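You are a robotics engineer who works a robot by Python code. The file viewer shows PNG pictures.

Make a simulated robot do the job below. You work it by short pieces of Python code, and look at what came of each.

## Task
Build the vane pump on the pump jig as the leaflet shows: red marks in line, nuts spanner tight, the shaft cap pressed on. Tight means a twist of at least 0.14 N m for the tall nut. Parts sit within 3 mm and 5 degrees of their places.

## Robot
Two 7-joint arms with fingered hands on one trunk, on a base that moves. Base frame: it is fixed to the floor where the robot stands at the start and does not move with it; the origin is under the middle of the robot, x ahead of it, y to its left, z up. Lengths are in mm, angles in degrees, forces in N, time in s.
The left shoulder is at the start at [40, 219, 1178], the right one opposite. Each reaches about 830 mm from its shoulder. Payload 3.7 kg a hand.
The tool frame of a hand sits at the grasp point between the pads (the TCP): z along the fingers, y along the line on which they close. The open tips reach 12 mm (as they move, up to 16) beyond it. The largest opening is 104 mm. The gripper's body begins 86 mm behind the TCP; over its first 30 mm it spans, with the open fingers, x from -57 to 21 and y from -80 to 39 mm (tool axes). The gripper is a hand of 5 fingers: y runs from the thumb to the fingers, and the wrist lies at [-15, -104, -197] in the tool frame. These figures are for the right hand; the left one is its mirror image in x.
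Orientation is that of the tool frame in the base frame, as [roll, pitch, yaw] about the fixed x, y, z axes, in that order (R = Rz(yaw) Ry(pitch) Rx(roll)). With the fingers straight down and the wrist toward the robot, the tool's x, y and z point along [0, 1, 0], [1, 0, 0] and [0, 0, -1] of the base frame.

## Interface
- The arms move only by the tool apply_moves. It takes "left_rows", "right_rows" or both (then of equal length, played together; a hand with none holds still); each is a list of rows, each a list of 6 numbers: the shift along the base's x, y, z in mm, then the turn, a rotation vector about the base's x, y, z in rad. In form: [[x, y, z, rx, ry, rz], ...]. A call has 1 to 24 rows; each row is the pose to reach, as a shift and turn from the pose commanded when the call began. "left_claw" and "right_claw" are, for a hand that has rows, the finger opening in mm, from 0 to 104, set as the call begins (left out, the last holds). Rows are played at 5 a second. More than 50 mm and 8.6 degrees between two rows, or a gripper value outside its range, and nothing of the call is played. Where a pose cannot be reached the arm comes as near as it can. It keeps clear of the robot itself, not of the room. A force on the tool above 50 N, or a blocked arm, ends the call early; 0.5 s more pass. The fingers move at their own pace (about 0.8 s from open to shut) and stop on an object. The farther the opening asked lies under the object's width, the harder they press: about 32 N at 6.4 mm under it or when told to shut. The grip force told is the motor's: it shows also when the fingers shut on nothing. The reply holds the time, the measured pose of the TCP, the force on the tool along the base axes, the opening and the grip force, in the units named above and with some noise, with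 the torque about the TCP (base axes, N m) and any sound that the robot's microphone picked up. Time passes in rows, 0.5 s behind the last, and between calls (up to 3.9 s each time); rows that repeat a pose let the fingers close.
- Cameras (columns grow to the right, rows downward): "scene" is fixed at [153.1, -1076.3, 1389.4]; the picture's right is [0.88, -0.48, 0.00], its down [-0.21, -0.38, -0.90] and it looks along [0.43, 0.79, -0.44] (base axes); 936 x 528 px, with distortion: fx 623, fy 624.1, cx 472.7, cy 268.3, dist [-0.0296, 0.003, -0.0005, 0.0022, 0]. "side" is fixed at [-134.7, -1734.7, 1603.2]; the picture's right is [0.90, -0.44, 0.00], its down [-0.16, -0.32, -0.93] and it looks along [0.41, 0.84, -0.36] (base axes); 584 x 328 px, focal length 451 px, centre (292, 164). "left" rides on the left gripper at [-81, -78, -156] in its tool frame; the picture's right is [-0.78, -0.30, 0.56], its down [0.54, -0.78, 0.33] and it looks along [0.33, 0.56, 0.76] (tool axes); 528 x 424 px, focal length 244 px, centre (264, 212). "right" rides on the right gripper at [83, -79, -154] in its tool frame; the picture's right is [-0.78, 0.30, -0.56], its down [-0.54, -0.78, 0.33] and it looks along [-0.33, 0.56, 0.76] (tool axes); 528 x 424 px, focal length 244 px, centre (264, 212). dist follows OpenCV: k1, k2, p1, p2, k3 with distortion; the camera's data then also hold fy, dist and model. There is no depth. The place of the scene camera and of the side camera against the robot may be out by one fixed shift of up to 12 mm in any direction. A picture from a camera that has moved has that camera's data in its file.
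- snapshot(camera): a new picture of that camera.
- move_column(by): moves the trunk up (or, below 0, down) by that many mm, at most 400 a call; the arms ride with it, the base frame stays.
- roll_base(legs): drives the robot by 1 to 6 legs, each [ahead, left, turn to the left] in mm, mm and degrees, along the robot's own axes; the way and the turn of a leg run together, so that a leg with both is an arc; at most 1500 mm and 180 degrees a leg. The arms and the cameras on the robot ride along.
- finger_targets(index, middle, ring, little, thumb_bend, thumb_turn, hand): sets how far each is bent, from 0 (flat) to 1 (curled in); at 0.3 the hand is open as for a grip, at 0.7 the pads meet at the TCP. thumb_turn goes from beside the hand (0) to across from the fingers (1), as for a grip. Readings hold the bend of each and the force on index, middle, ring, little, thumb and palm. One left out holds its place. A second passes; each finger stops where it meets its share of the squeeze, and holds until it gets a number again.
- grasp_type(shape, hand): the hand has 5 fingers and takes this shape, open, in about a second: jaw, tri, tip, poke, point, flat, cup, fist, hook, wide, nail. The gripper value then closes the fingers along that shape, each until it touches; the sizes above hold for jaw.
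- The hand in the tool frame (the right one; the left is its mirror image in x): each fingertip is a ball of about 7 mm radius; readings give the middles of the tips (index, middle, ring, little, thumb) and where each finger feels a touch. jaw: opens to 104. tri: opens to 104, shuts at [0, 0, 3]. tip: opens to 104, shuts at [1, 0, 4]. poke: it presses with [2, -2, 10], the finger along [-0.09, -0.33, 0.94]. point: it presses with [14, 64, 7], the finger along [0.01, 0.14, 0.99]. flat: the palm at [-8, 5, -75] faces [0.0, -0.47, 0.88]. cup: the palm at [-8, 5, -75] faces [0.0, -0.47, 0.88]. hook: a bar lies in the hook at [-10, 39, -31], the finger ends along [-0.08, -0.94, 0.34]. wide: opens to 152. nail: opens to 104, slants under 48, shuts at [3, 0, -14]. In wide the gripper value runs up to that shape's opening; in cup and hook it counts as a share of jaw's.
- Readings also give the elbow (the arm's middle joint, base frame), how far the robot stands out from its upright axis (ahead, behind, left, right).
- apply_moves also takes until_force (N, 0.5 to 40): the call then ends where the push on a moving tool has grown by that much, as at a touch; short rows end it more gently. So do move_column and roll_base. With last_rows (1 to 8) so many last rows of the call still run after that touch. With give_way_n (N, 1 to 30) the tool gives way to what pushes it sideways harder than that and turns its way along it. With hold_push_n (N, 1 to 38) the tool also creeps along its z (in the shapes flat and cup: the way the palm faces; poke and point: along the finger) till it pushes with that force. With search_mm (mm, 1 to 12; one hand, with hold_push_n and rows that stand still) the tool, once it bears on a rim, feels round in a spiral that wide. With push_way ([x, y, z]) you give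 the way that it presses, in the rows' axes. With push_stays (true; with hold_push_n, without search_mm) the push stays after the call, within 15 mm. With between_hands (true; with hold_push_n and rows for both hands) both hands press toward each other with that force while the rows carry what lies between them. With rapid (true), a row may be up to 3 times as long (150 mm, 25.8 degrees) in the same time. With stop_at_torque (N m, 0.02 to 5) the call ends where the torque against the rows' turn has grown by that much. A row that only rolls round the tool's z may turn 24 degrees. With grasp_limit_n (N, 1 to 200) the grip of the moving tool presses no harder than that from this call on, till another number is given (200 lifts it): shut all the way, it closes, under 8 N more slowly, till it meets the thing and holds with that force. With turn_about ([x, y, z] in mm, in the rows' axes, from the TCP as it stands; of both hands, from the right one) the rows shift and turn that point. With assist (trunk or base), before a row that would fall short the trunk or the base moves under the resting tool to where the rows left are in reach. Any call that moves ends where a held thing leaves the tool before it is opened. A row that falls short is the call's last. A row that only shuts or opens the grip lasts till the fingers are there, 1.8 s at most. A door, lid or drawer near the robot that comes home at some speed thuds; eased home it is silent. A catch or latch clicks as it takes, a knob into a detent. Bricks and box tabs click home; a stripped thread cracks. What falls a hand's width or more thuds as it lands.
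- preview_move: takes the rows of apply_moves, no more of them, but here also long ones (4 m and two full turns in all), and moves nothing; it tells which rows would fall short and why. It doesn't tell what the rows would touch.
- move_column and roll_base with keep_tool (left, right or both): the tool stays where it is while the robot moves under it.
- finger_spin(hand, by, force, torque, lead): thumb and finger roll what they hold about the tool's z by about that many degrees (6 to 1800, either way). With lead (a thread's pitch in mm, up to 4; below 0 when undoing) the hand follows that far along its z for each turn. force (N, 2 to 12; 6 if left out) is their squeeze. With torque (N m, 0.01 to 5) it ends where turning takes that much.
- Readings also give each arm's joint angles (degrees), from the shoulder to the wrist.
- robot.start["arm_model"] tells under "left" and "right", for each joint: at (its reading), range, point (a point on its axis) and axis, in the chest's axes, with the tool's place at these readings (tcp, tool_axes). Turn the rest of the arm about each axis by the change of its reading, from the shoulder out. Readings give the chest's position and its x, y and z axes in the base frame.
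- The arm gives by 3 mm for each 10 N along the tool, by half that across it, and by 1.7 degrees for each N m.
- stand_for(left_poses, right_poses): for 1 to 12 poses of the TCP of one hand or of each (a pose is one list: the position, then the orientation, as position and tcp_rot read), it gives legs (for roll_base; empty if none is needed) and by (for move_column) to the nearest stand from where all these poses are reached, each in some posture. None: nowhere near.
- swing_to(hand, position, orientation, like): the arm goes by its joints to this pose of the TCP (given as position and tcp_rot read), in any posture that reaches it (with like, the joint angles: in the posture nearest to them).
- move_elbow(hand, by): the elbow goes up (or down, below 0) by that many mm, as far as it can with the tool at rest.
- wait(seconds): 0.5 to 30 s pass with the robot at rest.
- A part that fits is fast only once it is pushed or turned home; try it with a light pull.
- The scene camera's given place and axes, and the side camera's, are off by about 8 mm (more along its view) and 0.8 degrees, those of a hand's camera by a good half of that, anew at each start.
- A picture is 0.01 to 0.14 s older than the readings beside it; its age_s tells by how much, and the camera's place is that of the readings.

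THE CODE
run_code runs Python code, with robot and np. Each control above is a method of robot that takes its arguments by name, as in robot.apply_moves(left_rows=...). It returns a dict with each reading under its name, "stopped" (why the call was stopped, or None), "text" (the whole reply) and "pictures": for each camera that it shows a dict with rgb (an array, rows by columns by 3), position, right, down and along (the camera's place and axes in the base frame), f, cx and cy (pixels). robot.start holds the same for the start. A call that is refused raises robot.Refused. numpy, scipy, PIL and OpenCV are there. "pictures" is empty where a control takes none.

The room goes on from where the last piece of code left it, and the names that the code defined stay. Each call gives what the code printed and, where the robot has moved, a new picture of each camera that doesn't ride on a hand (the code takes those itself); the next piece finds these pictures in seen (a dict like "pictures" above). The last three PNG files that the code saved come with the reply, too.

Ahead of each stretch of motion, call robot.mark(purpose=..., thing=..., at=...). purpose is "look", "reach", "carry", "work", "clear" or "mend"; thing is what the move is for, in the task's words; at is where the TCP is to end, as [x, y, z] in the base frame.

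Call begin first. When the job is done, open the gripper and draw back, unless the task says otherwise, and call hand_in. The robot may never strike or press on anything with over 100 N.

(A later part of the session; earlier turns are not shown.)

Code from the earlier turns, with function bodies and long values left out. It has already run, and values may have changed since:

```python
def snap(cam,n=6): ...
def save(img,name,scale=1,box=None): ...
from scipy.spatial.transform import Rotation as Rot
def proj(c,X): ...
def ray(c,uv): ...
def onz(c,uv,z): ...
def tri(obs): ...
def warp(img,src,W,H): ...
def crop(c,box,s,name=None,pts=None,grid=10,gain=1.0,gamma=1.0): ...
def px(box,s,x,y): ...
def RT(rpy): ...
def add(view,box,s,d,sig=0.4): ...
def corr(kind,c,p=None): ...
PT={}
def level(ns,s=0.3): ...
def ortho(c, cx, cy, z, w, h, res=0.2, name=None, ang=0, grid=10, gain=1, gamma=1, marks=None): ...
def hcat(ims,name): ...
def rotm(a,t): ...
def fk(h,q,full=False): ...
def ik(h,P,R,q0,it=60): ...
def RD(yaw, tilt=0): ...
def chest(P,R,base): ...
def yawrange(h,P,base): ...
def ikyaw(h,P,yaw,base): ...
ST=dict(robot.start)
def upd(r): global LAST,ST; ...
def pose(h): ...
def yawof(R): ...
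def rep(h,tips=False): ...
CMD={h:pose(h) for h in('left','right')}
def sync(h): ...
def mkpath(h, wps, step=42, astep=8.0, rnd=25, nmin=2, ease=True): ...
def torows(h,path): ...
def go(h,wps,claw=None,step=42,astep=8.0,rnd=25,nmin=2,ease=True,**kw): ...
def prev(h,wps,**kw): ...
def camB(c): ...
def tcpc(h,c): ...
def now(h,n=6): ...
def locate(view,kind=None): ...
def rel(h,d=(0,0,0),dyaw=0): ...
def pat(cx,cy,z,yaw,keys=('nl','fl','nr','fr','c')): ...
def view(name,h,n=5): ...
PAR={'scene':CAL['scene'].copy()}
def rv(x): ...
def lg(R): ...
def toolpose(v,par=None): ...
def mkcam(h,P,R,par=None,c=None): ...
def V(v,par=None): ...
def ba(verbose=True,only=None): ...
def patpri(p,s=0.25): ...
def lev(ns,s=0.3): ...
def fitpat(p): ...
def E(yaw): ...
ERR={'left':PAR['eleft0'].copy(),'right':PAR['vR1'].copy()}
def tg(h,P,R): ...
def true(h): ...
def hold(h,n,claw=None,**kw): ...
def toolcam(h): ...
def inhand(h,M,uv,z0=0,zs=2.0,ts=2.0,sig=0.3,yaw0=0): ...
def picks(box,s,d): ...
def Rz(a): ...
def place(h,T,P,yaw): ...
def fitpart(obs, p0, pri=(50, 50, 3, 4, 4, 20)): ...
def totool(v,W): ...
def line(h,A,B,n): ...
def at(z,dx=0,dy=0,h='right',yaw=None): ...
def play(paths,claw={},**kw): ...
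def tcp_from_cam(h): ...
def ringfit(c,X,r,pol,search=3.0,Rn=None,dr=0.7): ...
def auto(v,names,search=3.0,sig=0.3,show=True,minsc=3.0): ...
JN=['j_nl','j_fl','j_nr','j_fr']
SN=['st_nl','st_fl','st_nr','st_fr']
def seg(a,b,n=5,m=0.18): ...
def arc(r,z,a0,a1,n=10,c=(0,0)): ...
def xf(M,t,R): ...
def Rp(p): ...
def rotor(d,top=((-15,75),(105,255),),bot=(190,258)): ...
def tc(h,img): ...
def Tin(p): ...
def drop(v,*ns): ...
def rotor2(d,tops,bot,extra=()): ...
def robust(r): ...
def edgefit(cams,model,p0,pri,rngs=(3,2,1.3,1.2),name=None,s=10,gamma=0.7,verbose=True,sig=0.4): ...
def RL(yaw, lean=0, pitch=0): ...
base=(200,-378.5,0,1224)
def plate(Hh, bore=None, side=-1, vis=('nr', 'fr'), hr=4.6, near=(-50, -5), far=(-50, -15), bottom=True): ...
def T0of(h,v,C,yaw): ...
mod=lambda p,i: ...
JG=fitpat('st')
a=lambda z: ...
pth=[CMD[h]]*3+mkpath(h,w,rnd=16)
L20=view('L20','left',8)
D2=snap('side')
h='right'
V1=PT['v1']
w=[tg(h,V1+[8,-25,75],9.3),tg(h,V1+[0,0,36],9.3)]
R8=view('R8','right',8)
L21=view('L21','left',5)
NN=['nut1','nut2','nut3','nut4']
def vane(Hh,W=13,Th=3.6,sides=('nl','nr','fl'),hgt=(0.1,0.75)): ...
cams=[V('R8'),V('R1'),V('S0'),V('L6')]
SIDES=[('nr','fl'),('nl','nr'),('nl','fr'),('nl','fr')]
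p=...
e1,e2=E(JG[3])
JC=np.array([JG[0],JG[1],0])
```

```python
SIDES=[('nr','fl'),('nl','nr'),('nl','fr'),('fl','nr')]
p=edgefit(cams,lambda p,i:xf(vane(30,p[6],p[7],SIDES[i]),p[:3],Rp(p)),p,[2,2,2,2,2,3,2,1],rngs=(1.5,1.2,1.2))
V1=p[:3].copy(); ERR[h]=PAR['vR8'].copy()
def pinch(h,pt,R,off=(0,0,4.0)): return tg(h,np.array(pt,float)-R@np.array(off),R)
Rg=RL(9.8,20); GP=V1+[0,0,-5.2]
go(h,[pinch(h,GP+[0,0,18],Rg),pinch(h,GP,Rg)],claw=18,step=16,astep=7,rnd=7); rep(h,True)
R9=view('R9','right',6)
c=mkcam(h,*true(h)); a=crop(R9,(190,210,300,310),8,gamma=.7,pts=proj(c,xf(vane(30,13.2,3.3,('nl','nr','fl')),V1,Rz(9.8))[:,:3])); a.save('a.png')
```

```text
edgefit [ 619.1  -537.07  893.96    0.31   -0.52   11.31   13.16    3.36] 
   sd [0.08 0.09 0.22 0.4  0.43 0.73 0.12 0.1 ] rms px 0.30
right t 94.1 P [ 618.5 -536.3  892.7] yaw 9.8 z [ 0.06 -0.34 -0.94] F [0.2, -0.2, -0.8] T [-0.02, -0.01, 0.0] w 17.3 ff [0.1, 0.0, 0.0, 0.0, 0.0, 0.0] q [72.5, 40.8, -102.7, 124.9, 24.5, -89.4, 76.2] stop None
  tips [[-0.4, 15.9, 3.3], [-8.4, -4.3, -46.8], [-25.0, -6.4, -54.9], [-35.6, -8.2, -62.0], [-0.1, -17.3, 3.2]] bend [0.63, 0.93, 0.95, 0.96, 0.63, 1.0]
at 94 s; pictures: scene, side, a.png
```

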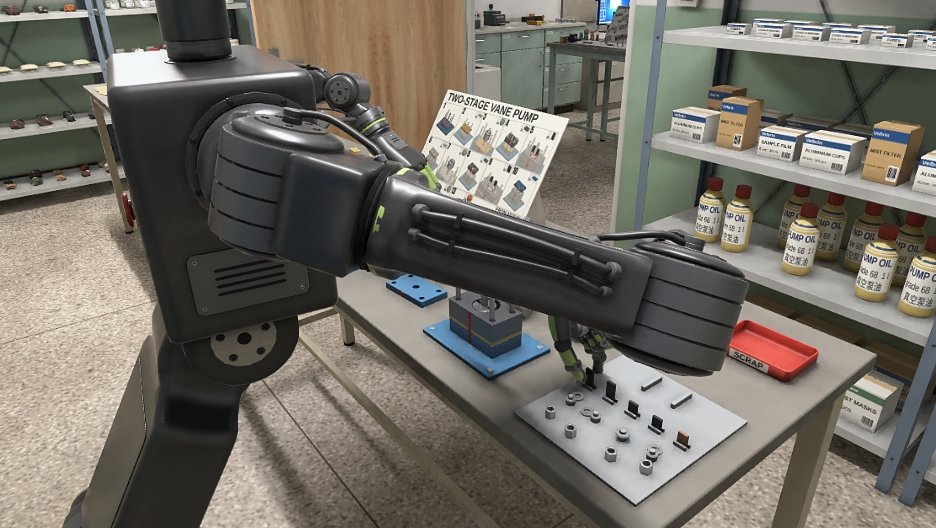

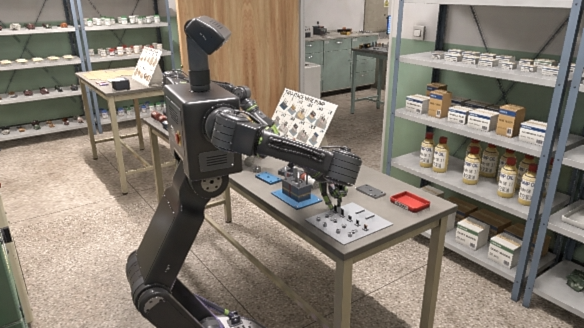

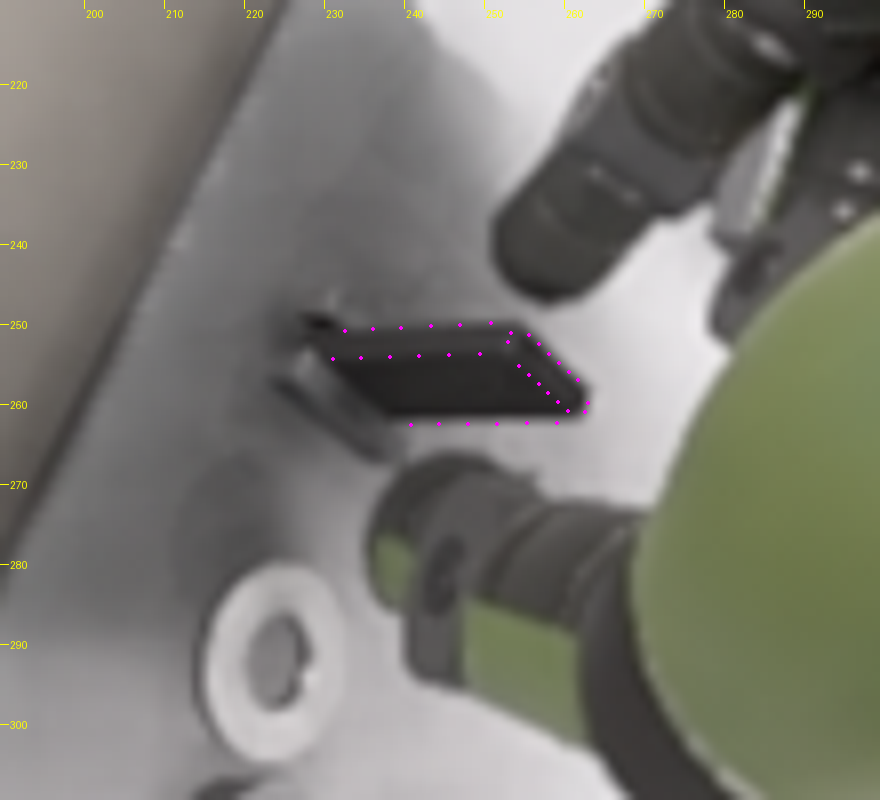

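```python
S3=snap('scene',8)
hold(h,1,claw=0,grasp_limit_n=6); rep(h,True)
R10=view('R10','right',6)
robot.mark(purpose='carry',thing='vane',at=[553,-346,942])
go(h,[rel(h,(0,0,14)),rel(h,(0,0,40))],step=18,rnd=5); rep(h,True)
R11=view('R11','right',8); S4=snap('scene',8)
hcat([crop(R10,(200,220,290,300),8,gamma=.6),crop(R11,(200,220,290,300),8,gamma=.6)],'a.png')
crop(S4,(440,270,640,400),6,'b.png',gamma=.7)
```

```text
right t 96.4 P [ 618.1 -536.7  893. ] yaw 10.0 z [ 0.06 -0.33 -0.94] F [1.1, 0.5, 0.3] T [0.02, -0.03, -0.01] w 0.0 ff [5.9, 0.0, 0.1, 0.0, 4.7, 0.1] q [72.5, 40.9, -102.7, 125.2, 24.4, -89.5, 76.2] stop None
  tips [[2.4, 5.9, 5.0], [-9.4, -3.2, -57.0], [-24.5, -6.2, -64.6], [-35.5, -6.4, -69.7], [0.1, -8.4, 2.9]] bend [0.68, 1.0, 1.0, 1.0, 0.69, 1.0]
right t 97.5 P [ 617.5 -535.2  931.9] yaw 10.1 z [ 0.06 -0.33 -0.94] F [0.8, 0.2, -0.2] T [0.02, -0.02, 0.04] w 0.0 ff [5.1, 0.0, 0.1, 0.0, 5.1, 0.0] q [76.1, 41.9, -98.7, 128.7, 30.3, -93.0, 73.9] stop None
  tips [[1.5, 5.5, 3.6], [-9.7, -1.8, -58.4], [-25.1, -3.9, -66.7], [-37.0, -6.5, -70.8], [0.1, -8.4, 2.9]] bend [0.69, 1.0, 1.0, 1.0, 0.69, 1.0]
at 98 s; pictures: scene, side, a.png, b.png
```

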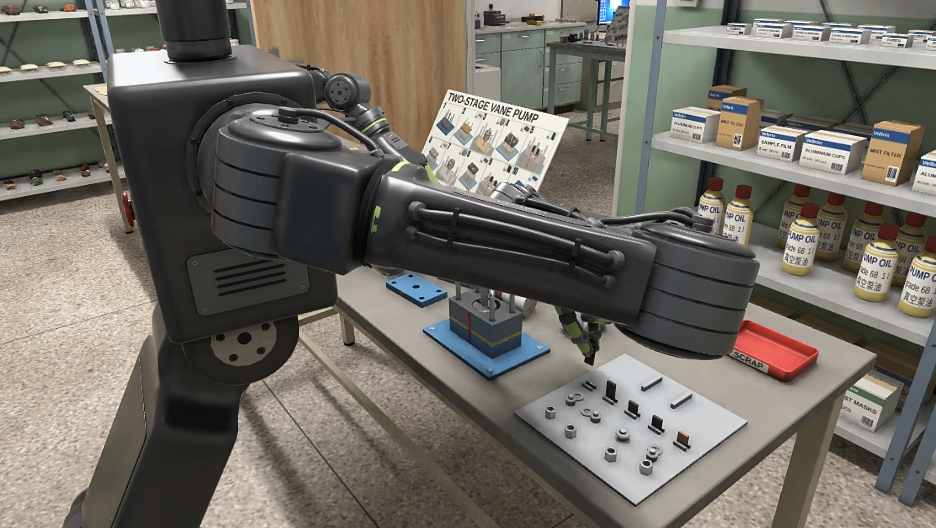

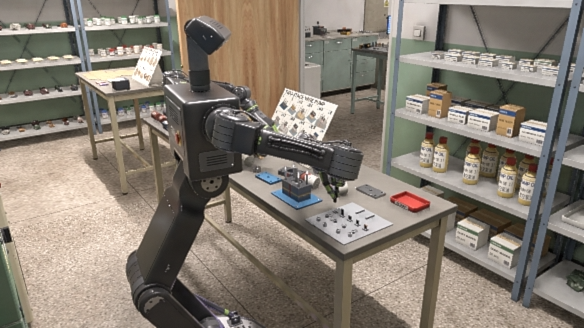

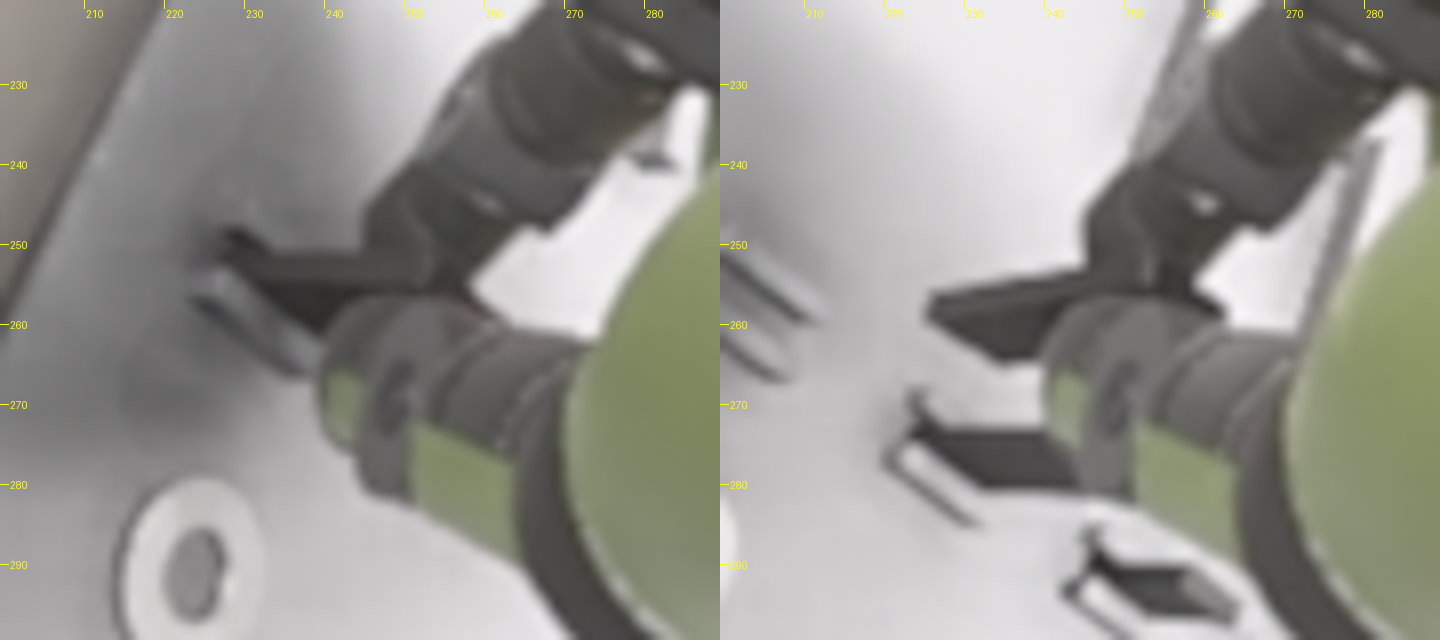

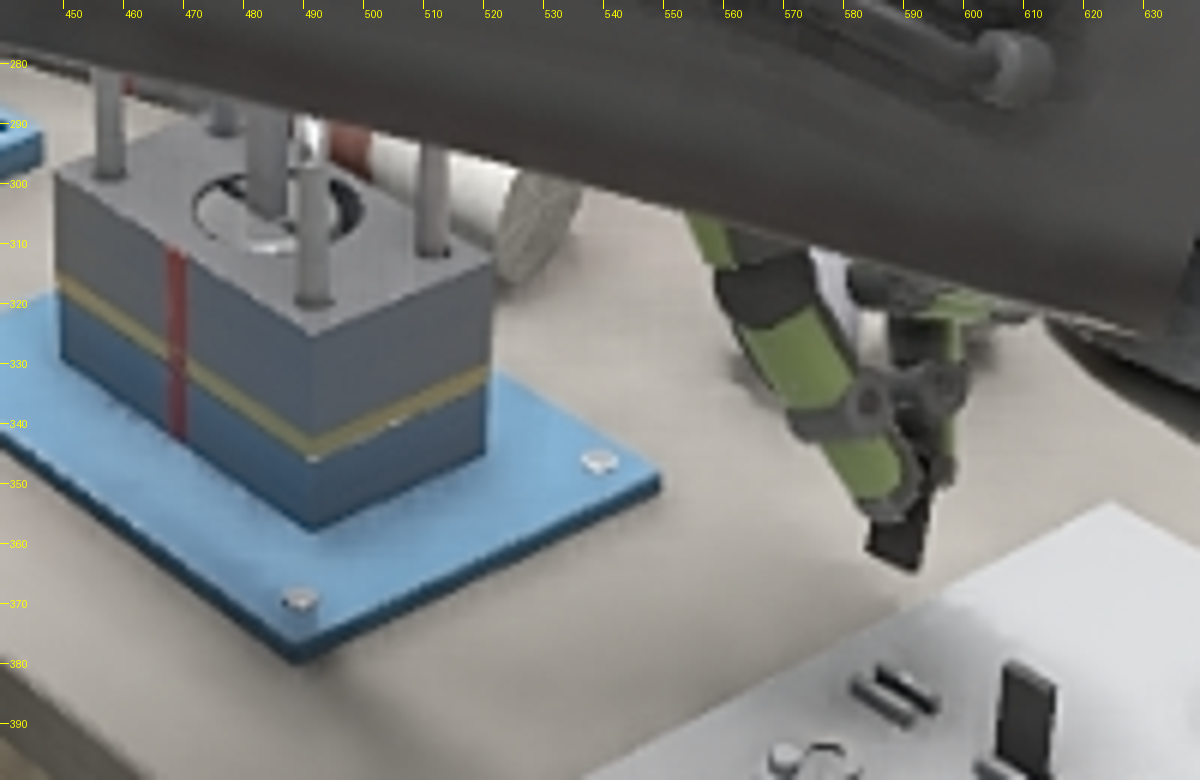

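```python
auto('R11',NN+['w2','w3','j_fr','j_nr'],3,minsc=4)
ba(only=['R11'])
def vcam(v,img): c=V(v); c['rgb']=img['rgb']; return c
def vedges(Hh,spec,W=13.1,Th=3.35):
    w=W/2;t=Th/2; cs=dict(nl=(-t,w),nr=(-t,-w),fl=(t,w),fr=(t,-w)); L=[]
    for s in spec:
        if s[0]=='v': L.append(seg((*cs[s[1]],-Hh+s[2]),(*cs[s[1]],-Hh+s[3]),max(3,int((s[3]-s[2])/2)),0))
        elif s[0]=='b': L.append(seg((*cs[s[1]],-Hh),(*cs[s[2]],-Hh),6 if s[1][0]==s[2][0] else 2,.15 if s[1][0]==s[2][0] else .35))
        elif s[0]=='t': L.append(seg((*cs[s[1]],0),(*cs[s[2]],0),4 if s[1][0]==s[2][0] else 2,.15 if s[1][0]==s[2][0] else .35))
    return np.vstack(L)
def vpts(Hh,ks,W=13.1,Th=3.35):
    cs=dict(nl=(-Th/2,W/2),nr=(-Th/2,-W/2),fl=(Th/2,W/2),fr=(Th/2,-W/2)); return [(*cs[k[1:]],-Hh if k[0]=='b' else 0) for k in ks]
Wv=fitpart([(V('R11'),vpts(30,['bfl','bnl','bnr','tfr']),[px((200,220),8,*q) for q in((210,294),(203,316),(283,367),(506,306))],0.5),
            (V('S0'),vpts(30,['bnl','bnr']),[px((440,270),6,*q) for q in((865,550),(910,574))],0.4)],[*(V1+[0,0,40]),0,0,10],(3,3,1,20,20,15))
spec=[[('v','fl',1.5,17),('v','nl',1.5,14),('b','nl','nr'),('b','nl','fl'),('v','nr',1,3)],[('v','nl',1,6),('b','nl','nr'),('v','fr',1.5,13)]]
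e=Rot.from_matrix(Wv[1]).as_euler('ZYX',degrees=True)
p=edgefit([V('R11'),vcam('S0',S4)],lambda p,i:xf(vedges(30,spec[i]),p[:3],Rp(p)),[*Wv[0],e[2],e[1],e[0]],[1,1,1,5,5,5],name='a.png',rngs=(1.5,1.2,1.2),s=14)
Tv=totool('R11',(p[:3],Rp(p))); print(Tv, 'grip point in vane frame',Tv[1].T@(np.array([0.8,-1.4,3.5])-Tv[0]))
```

```text
cost 262.3
  scene [-0.96  8.39  1.75  0.32 -0.29  0.43]
  mleft [-1.68  2.46  4.09 -0.34 -0.17 -0.11]
  mright [-7.48  2.73 -2.83  0.15 -0.05  0.24]
  eleft0 [-0.48  1.06  0.93 -0.17  0.03 -0.11]
  eright1 [-1.61  0.22  1.39 -0.08 -0.07 -0.08]
  eright0 [-1.09 -0.3   0.85 -0.   -0.03 -0.  ]
  eleft1 [-1.78 -0.67  0.4  -0.19  0.33  0.22]
  eleft50 [-0.58  1.32 -0.32 -0.05  0.15 -0.12]
  eleft2 [-0.83 -0.32 -0.25  0.17  0.14  0.28]
  eleft3 [-0.21 -0.45  0.37 -0.17  0.08  0.17]
  eright2 [-1.04 -0.68  0.49  0.01  0.03 -0.58]
  vR11 [-1.38 -0.59  0.45  0.1  -0.01 -0.52]
   S0 rms 0.25 {'r1': [-1.0, 0.0]}
   R2 rms 0.32 {'T2': [-1.0, 0.2]}
   R11 rms 0.33 {'w3': [0.5, 1.0]}
part [ 616.75 -534.95  935.6    -3.54    4.58   14.29] sd [0.66 0.69 0.31 1.58 1.14 2.2 ] res/sig [-0.97 -1.71 -1.49  0.33  0.61  1.02  1.38  0.03 -0.13  1.08  0.85 -0.12]
edgefit [ 616.94 -535.87  935.79   -2.22    4.5    18.72] 
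   sd [0.56 0.55 0.24 1.48 1.1  1.2 ] rms px 0.24
(array([-1.2 , -1.2 , -3.08]), array([[ 0.17,  0.94, -0.29],
       [ 0.99, -0.15,  0.07],
       [ 0.03, -0.3 , -0.95]])) grip point in vane frame [ 0.31 -0.04 -6.87]
at 98 s; pictures: f.png, a.png
```

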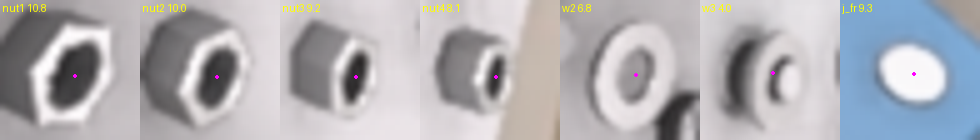

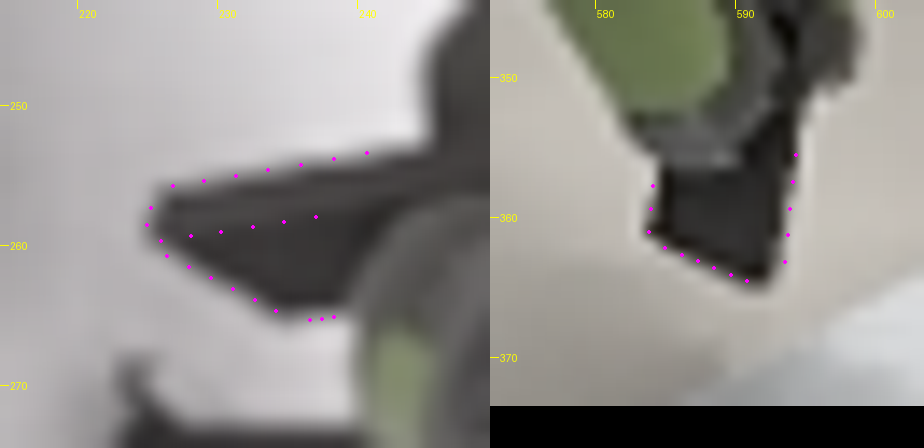

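```python
drop('R11','w3'); ERR[h]=PAR['eright2'].copy(); T=Tv
JG=fitpat('st'); e1,e2=E(JG[3]); JC=np.array([JG[0],JG[1],0]); SL=JC+14.5*e2
w=[place(h,T,(605,-500,1015),10),place(h,T,SL+[8,-40,1026],JG[3]),place(h,T,SL+[0,0,1020],JG[3]),place(h,T,SL+[0,0,985],JG[3])]
prev(h,w+[place(h,T,SL+[0,0,942],JG[3])])
go(h,w,step=36,rnd=14); rep(h,True); print(ST['right_elbow'])
R12=view('R12','right',10); L22=view('L22','left',8); S5=snap('scene',8)
crop(R12,(120,170,300,330),6,'a.png',gamma=0.7)
hcat([crop(L22,(260,0,380,130),7,gamma=0.7),crop(S5,(430,230,550,360),7,gamma=.7)],'b.png')
auto('R12',JN+SN,3)
```

```text
10 rows: every row is in reach
right fingertips at the last pose, as now bent (base frame): [[559.0, -345.0, 935.0], [547.0, -337.0, 998.0], [544.0, -350.0, 1009.0], [541.0, -360.0, 1017.0], [544.0, -346.0, 936.0]]
right t 100.0 P [ 554.2 -346.9  982.1] yaw 0.5 z [ 0.08 -0.29 -0.95] F [-1.3, -0.4, -0.1] T [-0.01, 0.02, -0.02] w 0.0 ff [5.5, 0.1, 0.1, 0.1, 5.6, 0.1] q [89.6, -1.5, -102.6, 116.6, 53.6, -111.7, 110.2] stop None
  tips [[1.5, 5.5, 3.6], [-9.7, -1.8, -58.4], [-25.1, -3.9, -66.7], [-37.0, -6.5, -70.8], [1.7, -9.0, 2.3]] bend [0.69, 1.0, 1.0, 1.0, 0.7, 1.0]
[552.1, -566.6, 1226.4]
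at 100 s; pictures: scene, side, a.png, b.png, f.png
```

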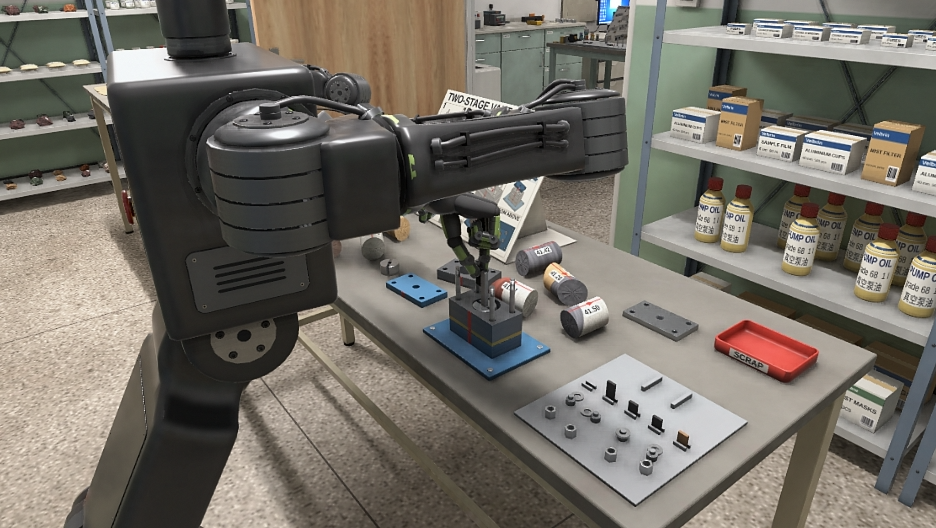

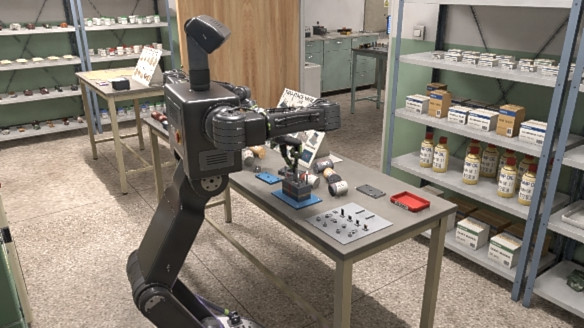

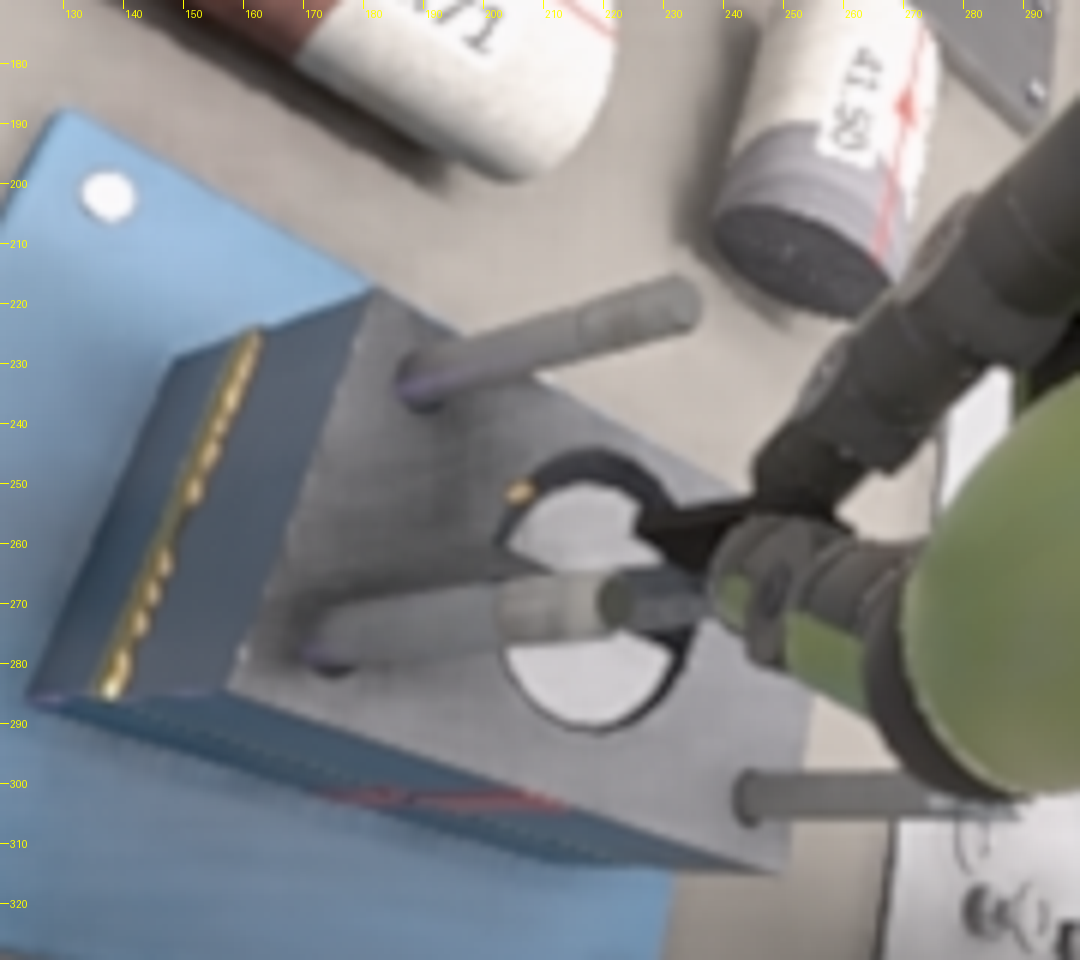

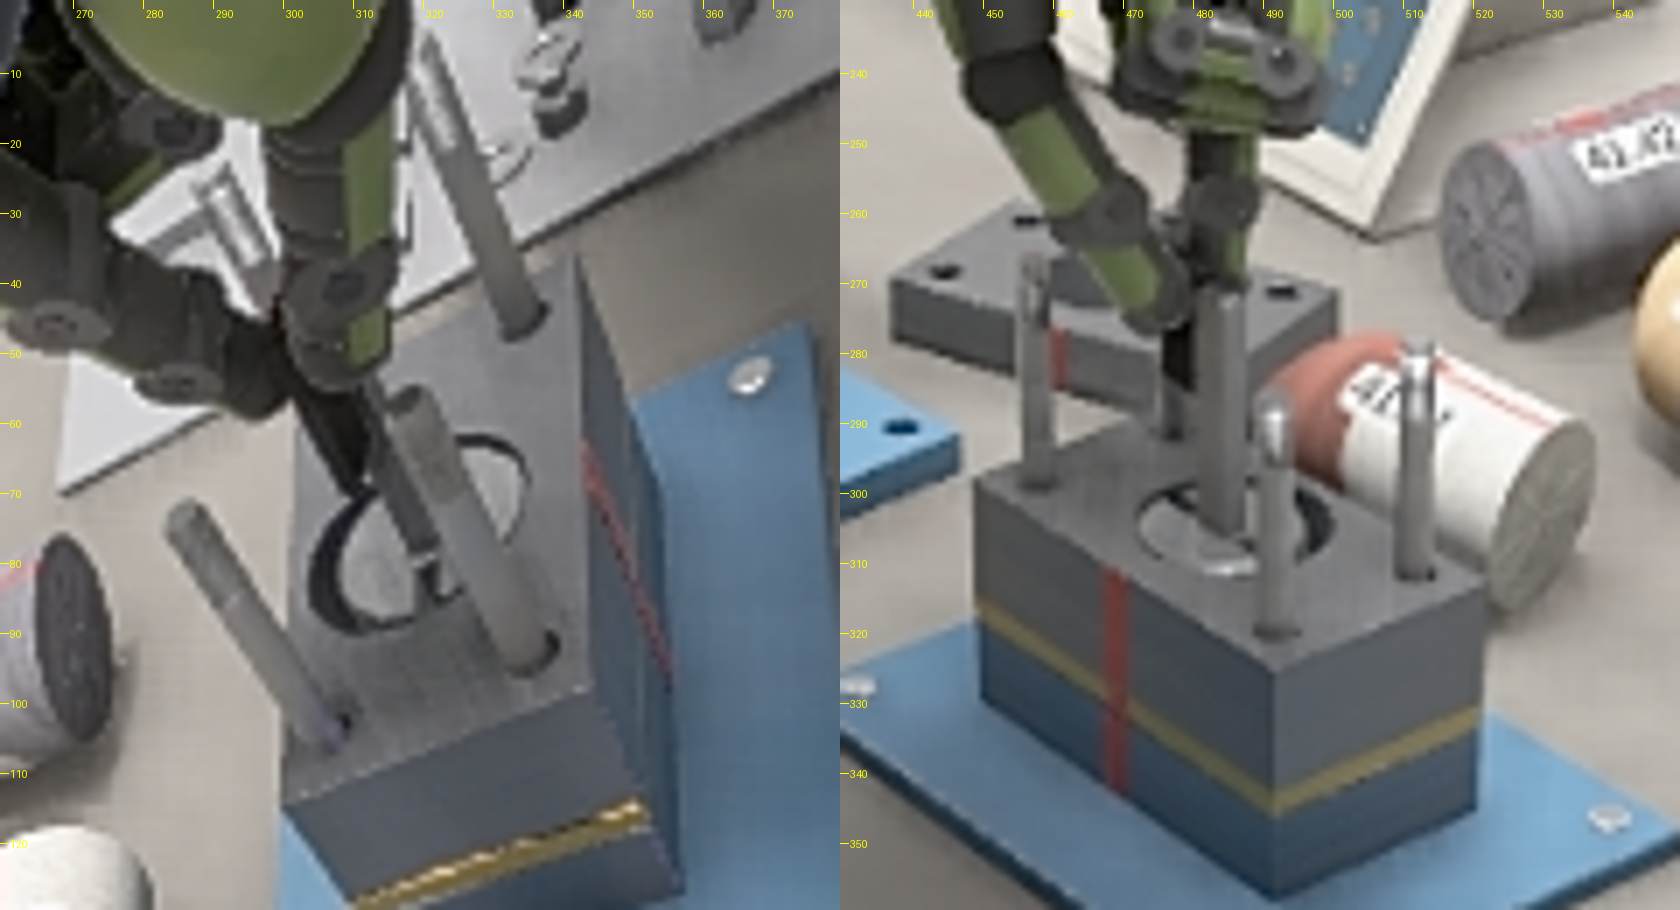

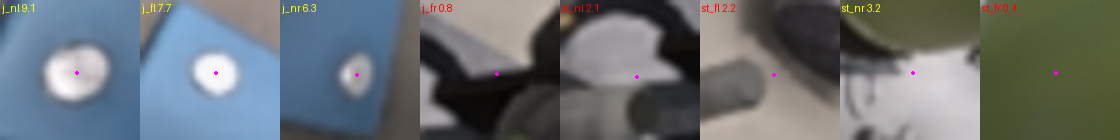

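```python
drop('R12','st_nr')
ERR['left']=np.zeros(6); auto('L20',['j_nl','j_fl','j_nr','s2_nl','s2_fl','s2_nr','st_nl','st_fl'],4,minsc=4,show=False); ba(False)
PAR['vL22']=PAR['vL20'].copy(); auto('L22',['j_nl','j_fl','j_nr','s2_nl','s2_fl','s2_nr'],3,minsc=4,show=False)
ba(only=['L20','L22','R12']); JG=fitpat('st'); print(JG)
def stator_top(spec,Hh=30,bx=3):
    L=[]
    for s in spec:
        if s[0]=='e': L.append(seg((*s[1],0),(*s[2],0),8,0.05))
        elif s[0]=='b': L.append(arc(22,0,s[1],s[2],max(4,int((s[2]-s[1])/10)),(bx,0)))
    return np.vstack(L)
NL,NR,FL,FR=(-29,52.5),(-29,-52.5),(29,52.5),(29,-52.5)
cams=[V('L20'),V('R12'),vcam('S0',S5)]
SP=[[('e',NL,FL),('e',NL,NR),('e',FL,(29,0)),('e',(10,-52.5),NR),('b',-25,100),('b',190,245)],[('e',NL,FL),('e',NL,NR),('e',FL,(29,45)),('e',(29,25),(29,-5)),('e',NR,(-5,-52.5)),('b',-20,80),('b',150,240)],[('e',NL,NR),('e',NR,FR),('e',NL,(-20,52.5)),('b',90,200),('b',-60,0)]]
RS=[[arc(17.95,0,-15,75,10),arc(17.95,0,200,240,5),seg((2.26,8,0),(2.26,17,0),5),seg((-2.26,8,0),(-2.26,14,0),4),seg((2,7.62,0),(-2,7.62,0),3,.25)],[arc(17.95,0,0,75,10),arc(17.95,0,150,240,10),seg((2.26,8,0),(2.26,17,0),5)],[arc(17.95,0,-50,-10,5),arc(17.95,0,110,170,6)]]
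def mod(p,i):
    sh=p[8+3*i:11+3*i]
    return np.vstack([xf(stator_top(SP[i]),p[:3]+sh,Rz(p[3])),xf(np.vstack(RS[i]),p[4:7]+sh,Rz(p[7]))])
pj=edgefit(cams,mod,[JG[0],JG[1],924,JG[3],JG[0],JG[1],924,JG[3]]+[0]*9,[.6,.6,1.5,.7,.3,.3,1.5,2]+[.25]*9,name='a.png',rngs=(1.8,1.2,1.2),s=7)
```

```text
cost 266.3
  scene [-0.55  8.31  1.69  0.32 -0.31  0.43]
  mleft [-1.85  2.41  4.03 -0.36 -0.2  -0.11]
  mright [-7.62  2.77 -2.83  0.16 -0.09  0.24]
  eleft0 [-0.5   0.96  0.92 -0.19  0.04 -0.11]
  eright1 [-1.67  0.14  1.51 -0.09 -0.07 -0.08]
  eright0 [-1.08 -0.45  0.9  -0.02 -0.03 -0.  ]
  eleft1 [-1.75 -0.72  0.4  -0.21  0.34  0.22]
  eleft50 [-0.6   1.23 -0.34 -0.07  0.15 -0.12]
  eleft2 [-0.86 -0.33 -0.29  0.17  0.15  0.29]
  eleft3 [-0.26 -0.5   0.3  -0.17  0.08  0.17]
  eright2 [-0.9  -1.04  0.43 -0.03 -0.   -0.47]
  vR12 [-0.68 -1.52  0.47 -0.09 -0.03 -0.32]
  vL20 [-0.34  0.42 -1.2  -0.13 -0.36 -0.06]
  eleft4 [-0.36  0.78 -1.3  -0.16 -0.34 -0.07]
  vL22 [-0.38  1.13 -1.41 -0.19 -0.32 -0.07]
   S0 rms 0.25 {'r1': [-1.0, 0.0]}
   R2 rms 0.32 {'T2': [-1.0, 0.2]}
   L20 rms 0.11 {}
   R12 rms 0.11 {}
   L22 rms 0.11 {}
[ 554.72 -359.93  979.81    9.15]
edgefit [ 554.45 -360.45  925.31    9.25  554.84 -359.87  925.     10.05   -0.07    0.05   -0.02   -0.1     0.04    0.14    0.2    -0.14   -0.05] 
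   sd [0.16 0.19 0.21 0.13 0.16 0.2  0.27 0.7  0.17 0.21 0.2  0.16 0.18 0.2  0.19 0.23 0.21] rms px 0.24
at 100 s; pictures: a.png
```

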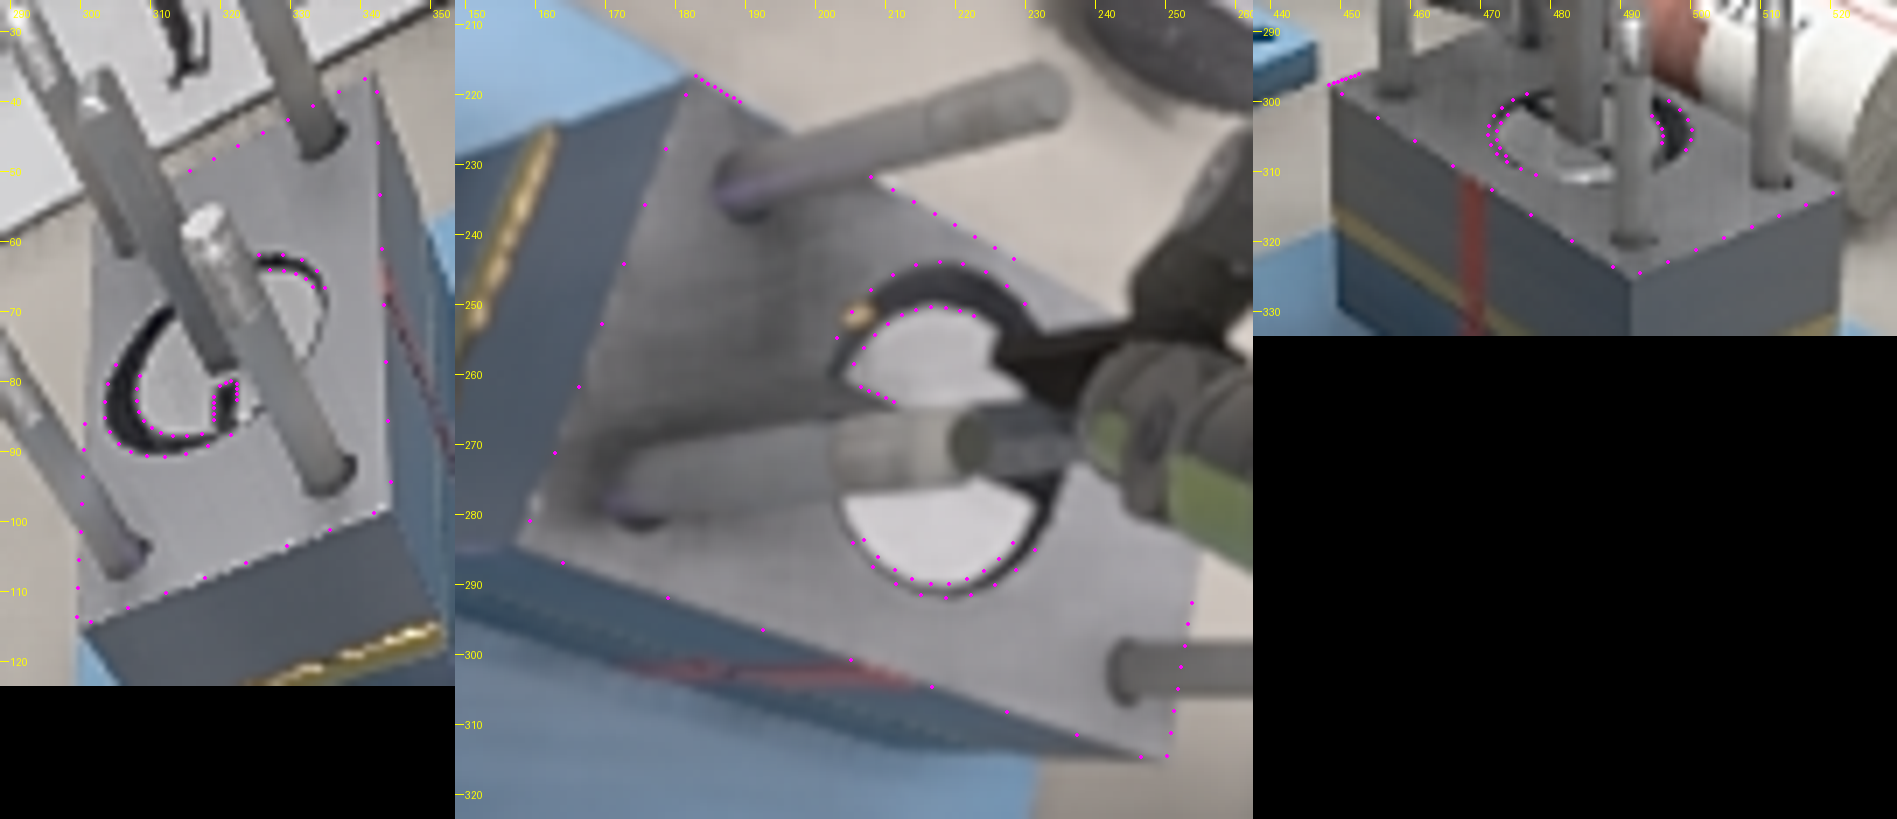

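```python
cams2=[V('R1'),V('R2'),V('L6'),V('S0')]
for g in(1.0,1.6):
    p2=edgefit(cams2,lambda p,i:xf(vane(30,p[6],p[7],[('nr','fl'),('nr',),('fl','nr'),('nl','fr')][i]),p[:3]+p[8+3*i:11+3*i],Rp(p)),[*PT['v2'][:2],894,0,0,10,13,3.4]+[0]*12,[1,1,1,1,1,2,2,1]+[.3]*12,name='b.png',rngs=(2,1.3,1.2,1.2),gamma=g,verbose=False); print(g,p2[:8])
P,R=toolpose('R12'); Wv=(P+R@T[0],R@T[1]); e=Rot.from_matrix(Wv[1]).as_euler('ZYX',degrees=True); print(Wv[0],e)
camsv=[V('R12'),V('L22'),vcam('S0',S5)]
ims=[]
for c in camsv:
    M=xf(vedges(30,[('v',k,1,29) for k in('nl','nr','fl','fr')]+[('b','nl','nr'),('b','nl','fl')]),*Wv); u=proj(c,M[:,:3]); m=u.mean(0).astype(int)
    ims.append(crop(c,(m[0]-22,m[1]-20,m[0]+22,m[1]+20),14,pts=u,gamma=0.55))
hcat(ims,'a.png')
```

```text
1.0 [ 625.   -573.92  894.15   -0.02   -0.29    9.79   12.86    3.55]
1.6 [ 625.05 -573.85  894.14   -0.16    0.02    9.7    13.14    3.52]
[ 552.82 -346.35  984.98] [ 9.4  -0.04 -0.11]
at 100 s; pictures: b.png, a.png
```

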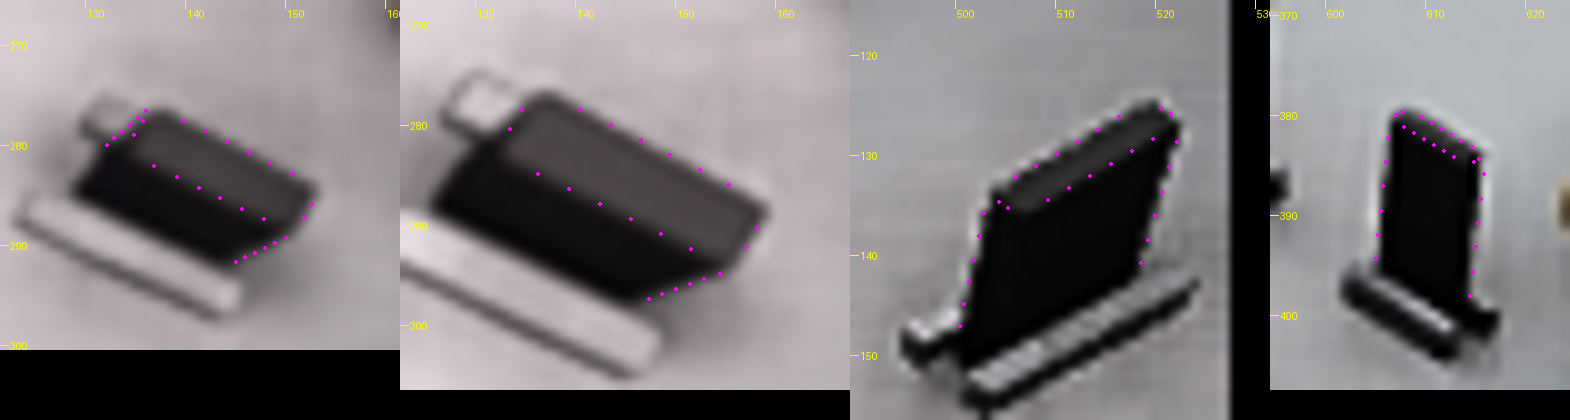

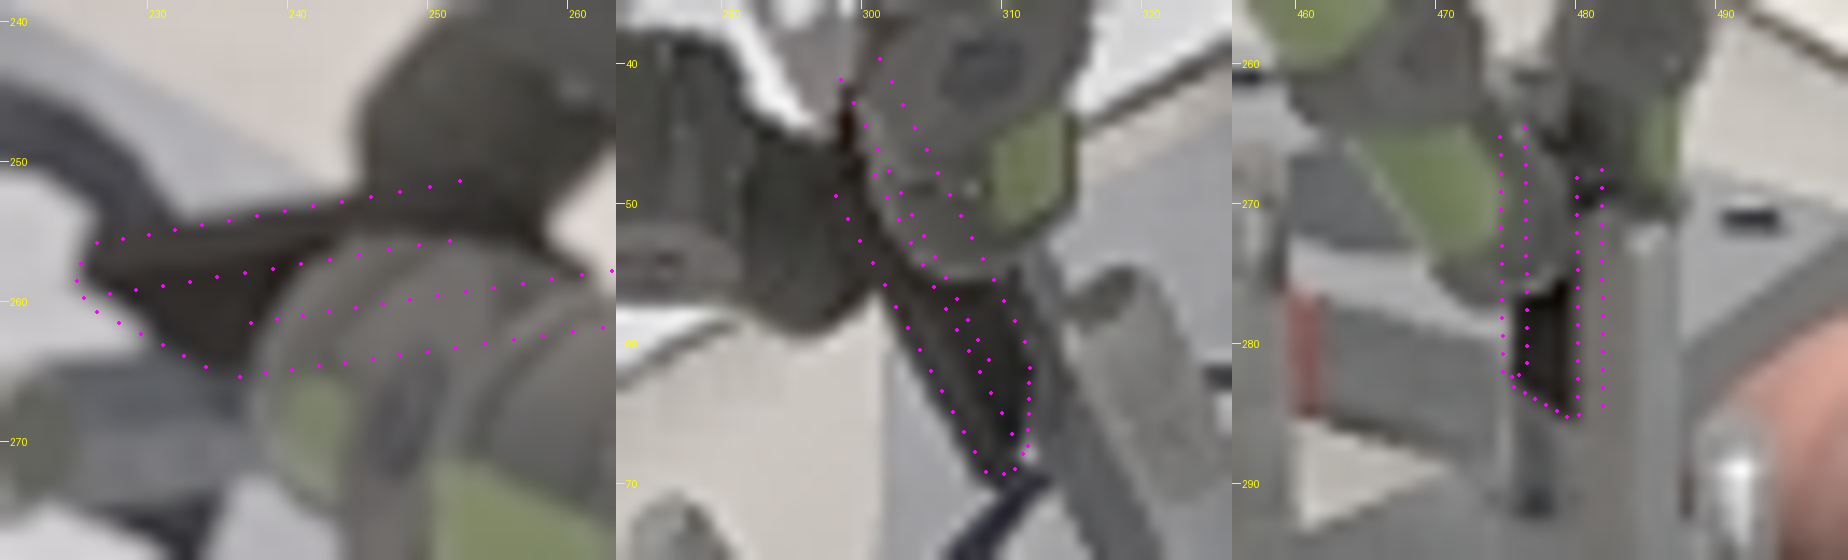

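```python
VW,VT=13.0,3.5
spec=[[('v','fl',1.0,4),('v','fl',9,17),('v','nl',2,14),('b','nl','nr'),('b','nl','fl')],[('v','fl',1.5,16),('v','nr',1,6),('b','nl','nr')],[('v','nl',1,8),('b','nl','nr')]]
SH=[pj[11:14],pj[8:11],pj[14:17]]
def vmod(spec,Hh=30): return lambda p,i:xf(vedges(Hh,spec[i],VW,VT),p[:3]+SH[i],Rp(p))
pv=edgefit(camsv,vmod(spec),[*Wv[0],0,0,9.4],[1,1,1,3,3,4],name='a.png',rngs=(1.5,1.2,1.2,1.0),s=16,gamma=1.0,sig=0.3)
print('bottom',pv[:3]+Rp(pv)@[0,0,-30]); Tv=totool('R12',(pv[:3],Rp(pv))); print(Tv,Tv[1].T@(np.array([1.6,-1.7,3.0])-Tv[0]))
```

```text
edgefit [ 553.34 -346.73  984.24    0.79   -0.43    4.32] 
   sd [0.51 0.59 0.27 1.42 1.   1.13] rms px 0.15
bottom [ 553.53 -346.3   954.25]
(array([-1.35, -0.74, -2.23]), array([[ 0.08,  0.95, -0.31],
       [ 1.  , -0.07,  0.07],
       [ 0.05, -0.31, -0.95]])) [-0.47  1.24 -5.93]
at 100 s; pictures: a.png
```

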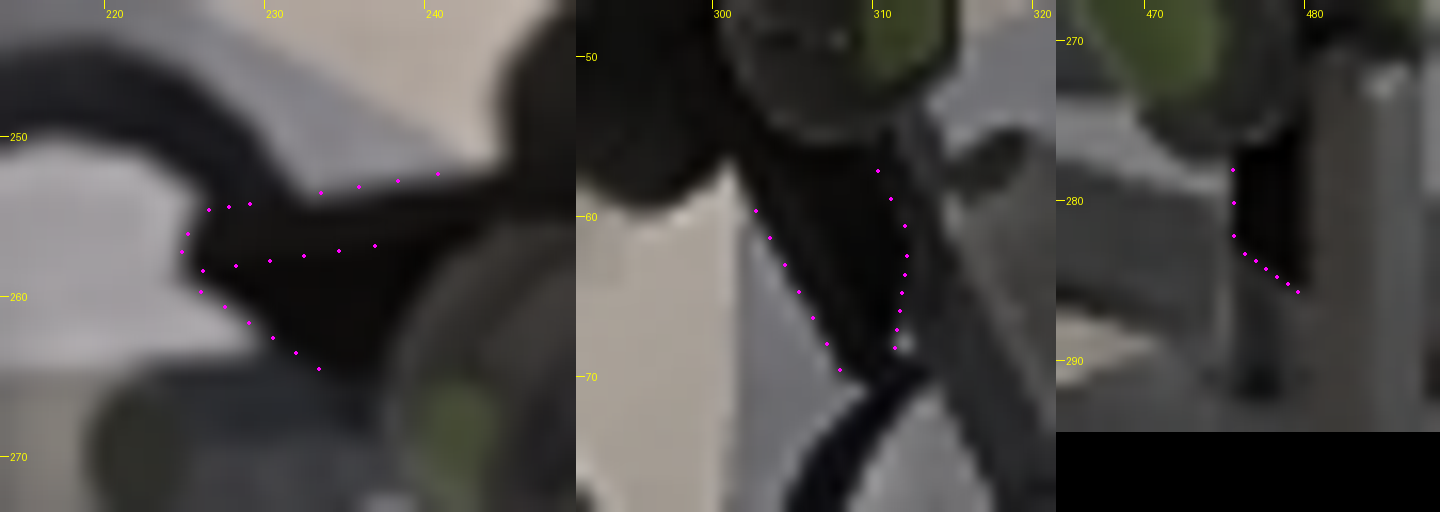

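```python
ERR[h]=PAR['vR12'].copy(); T=Tv; RC=pj[4:7].copy(); RY=9.6; f1,f2=E(RY); SLOT=RC+14.36*f2
a=lambda z,dx=0,dy=0:place(h,T,SLOT+[0,0,z+30]+dx*f1+dy*f2,RY)
go(h,[a(14),a(3)],step=9,rnd=3); rep(h,True)
R13=view('R13','right',10); L23=view('L23','left',8); S6=snap('scene',8)
auto('R13',['j_nl','j_fl','j_nr'],3,show=False); PAR['vL23']=PAR['vL22'].copy(); auto('L23',['j_nl','j_fl','j_nr','s2_nl','s2_fl','s2_nr'],3,minsc=4,show=False); ba(False); print(PAR['vR13'],PAR['vL23'])
P,R=toolpose('R13'); Wv=(P+R@T[0],R@T[1]); e=Rot.from_matrix(Wv[1]).as_euler('ZYX',degrees=True); print(Wv[0],e,SLOT)
camsv=[V('R13'),V('L23'),vcam('S0',S6)]
def showv(camsv,Wv,Hh=30,name='a.png',r=24,s=12,gamma=0.55,extra=None):
    ims=[]
    for c in camsv:
        M=xf(vedges(Hh,[('v',k,1,Hh-10) for k in('nl','nr','fl','fr')]+[('b','nl','nr'),('b','nl','fl')],VW,VT),*Wv); u=proj(c,M[:,:3]); m=u.mean(0).astype(int)
        if extra is not None: u=np.vstack([u,proj(c,extra)])
        ims.append(crop(c,(m[0]-r,m[1]-r,m[0]+r,m[1]+r),s,pts=u,gamma=gamma))
    hcat(ims,name)
showv(camsv,Wv)
hcat([crop(R13,(170,200,300,310),6,gamma=0.6),crop(L23,(270,30,360,120),7,gamma=0.6),crop(S6,(450,240,520,330),7,gamma=.6)],'b.png')
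```

```text
right t 101.4 P [ 553.9 -344.3  955.6] yaw 5.7 z [ 0.09 -0.3  -0.95] F [0.0, 0.5, -0.6] T [0.01, -0.02, -0.02] w 0.0 ff [5.7, 0.1, 0.1, 0.0, 5.6, 0.0] q [87.8, -1.4, -106.8, 116.9, 48.9, -107.5, 107.7] stop None
  tips [[1.5, 5.5, 3.6], [-9.7, -1.8, -58.4], [-25.1, -3.9, -66.7], [-37.0, -6.5, -70.8], [1.7, -9.0, 2.3]] bend [0.69, 1.0, 1.0, 1.0, 0.7, 1.0]
[-1.08 -0.46  0.22  0.02  0.09 -0.39] [-0.13  1.4  -1.4  -0.21 -0.32 -0.09]
[ 552.05 -344.65  957.75] [9.52 0.11 0.13] [ 552.44 -345.71  925.  ]
at 101 s; pictures: scene, side, a.png, b.png
```

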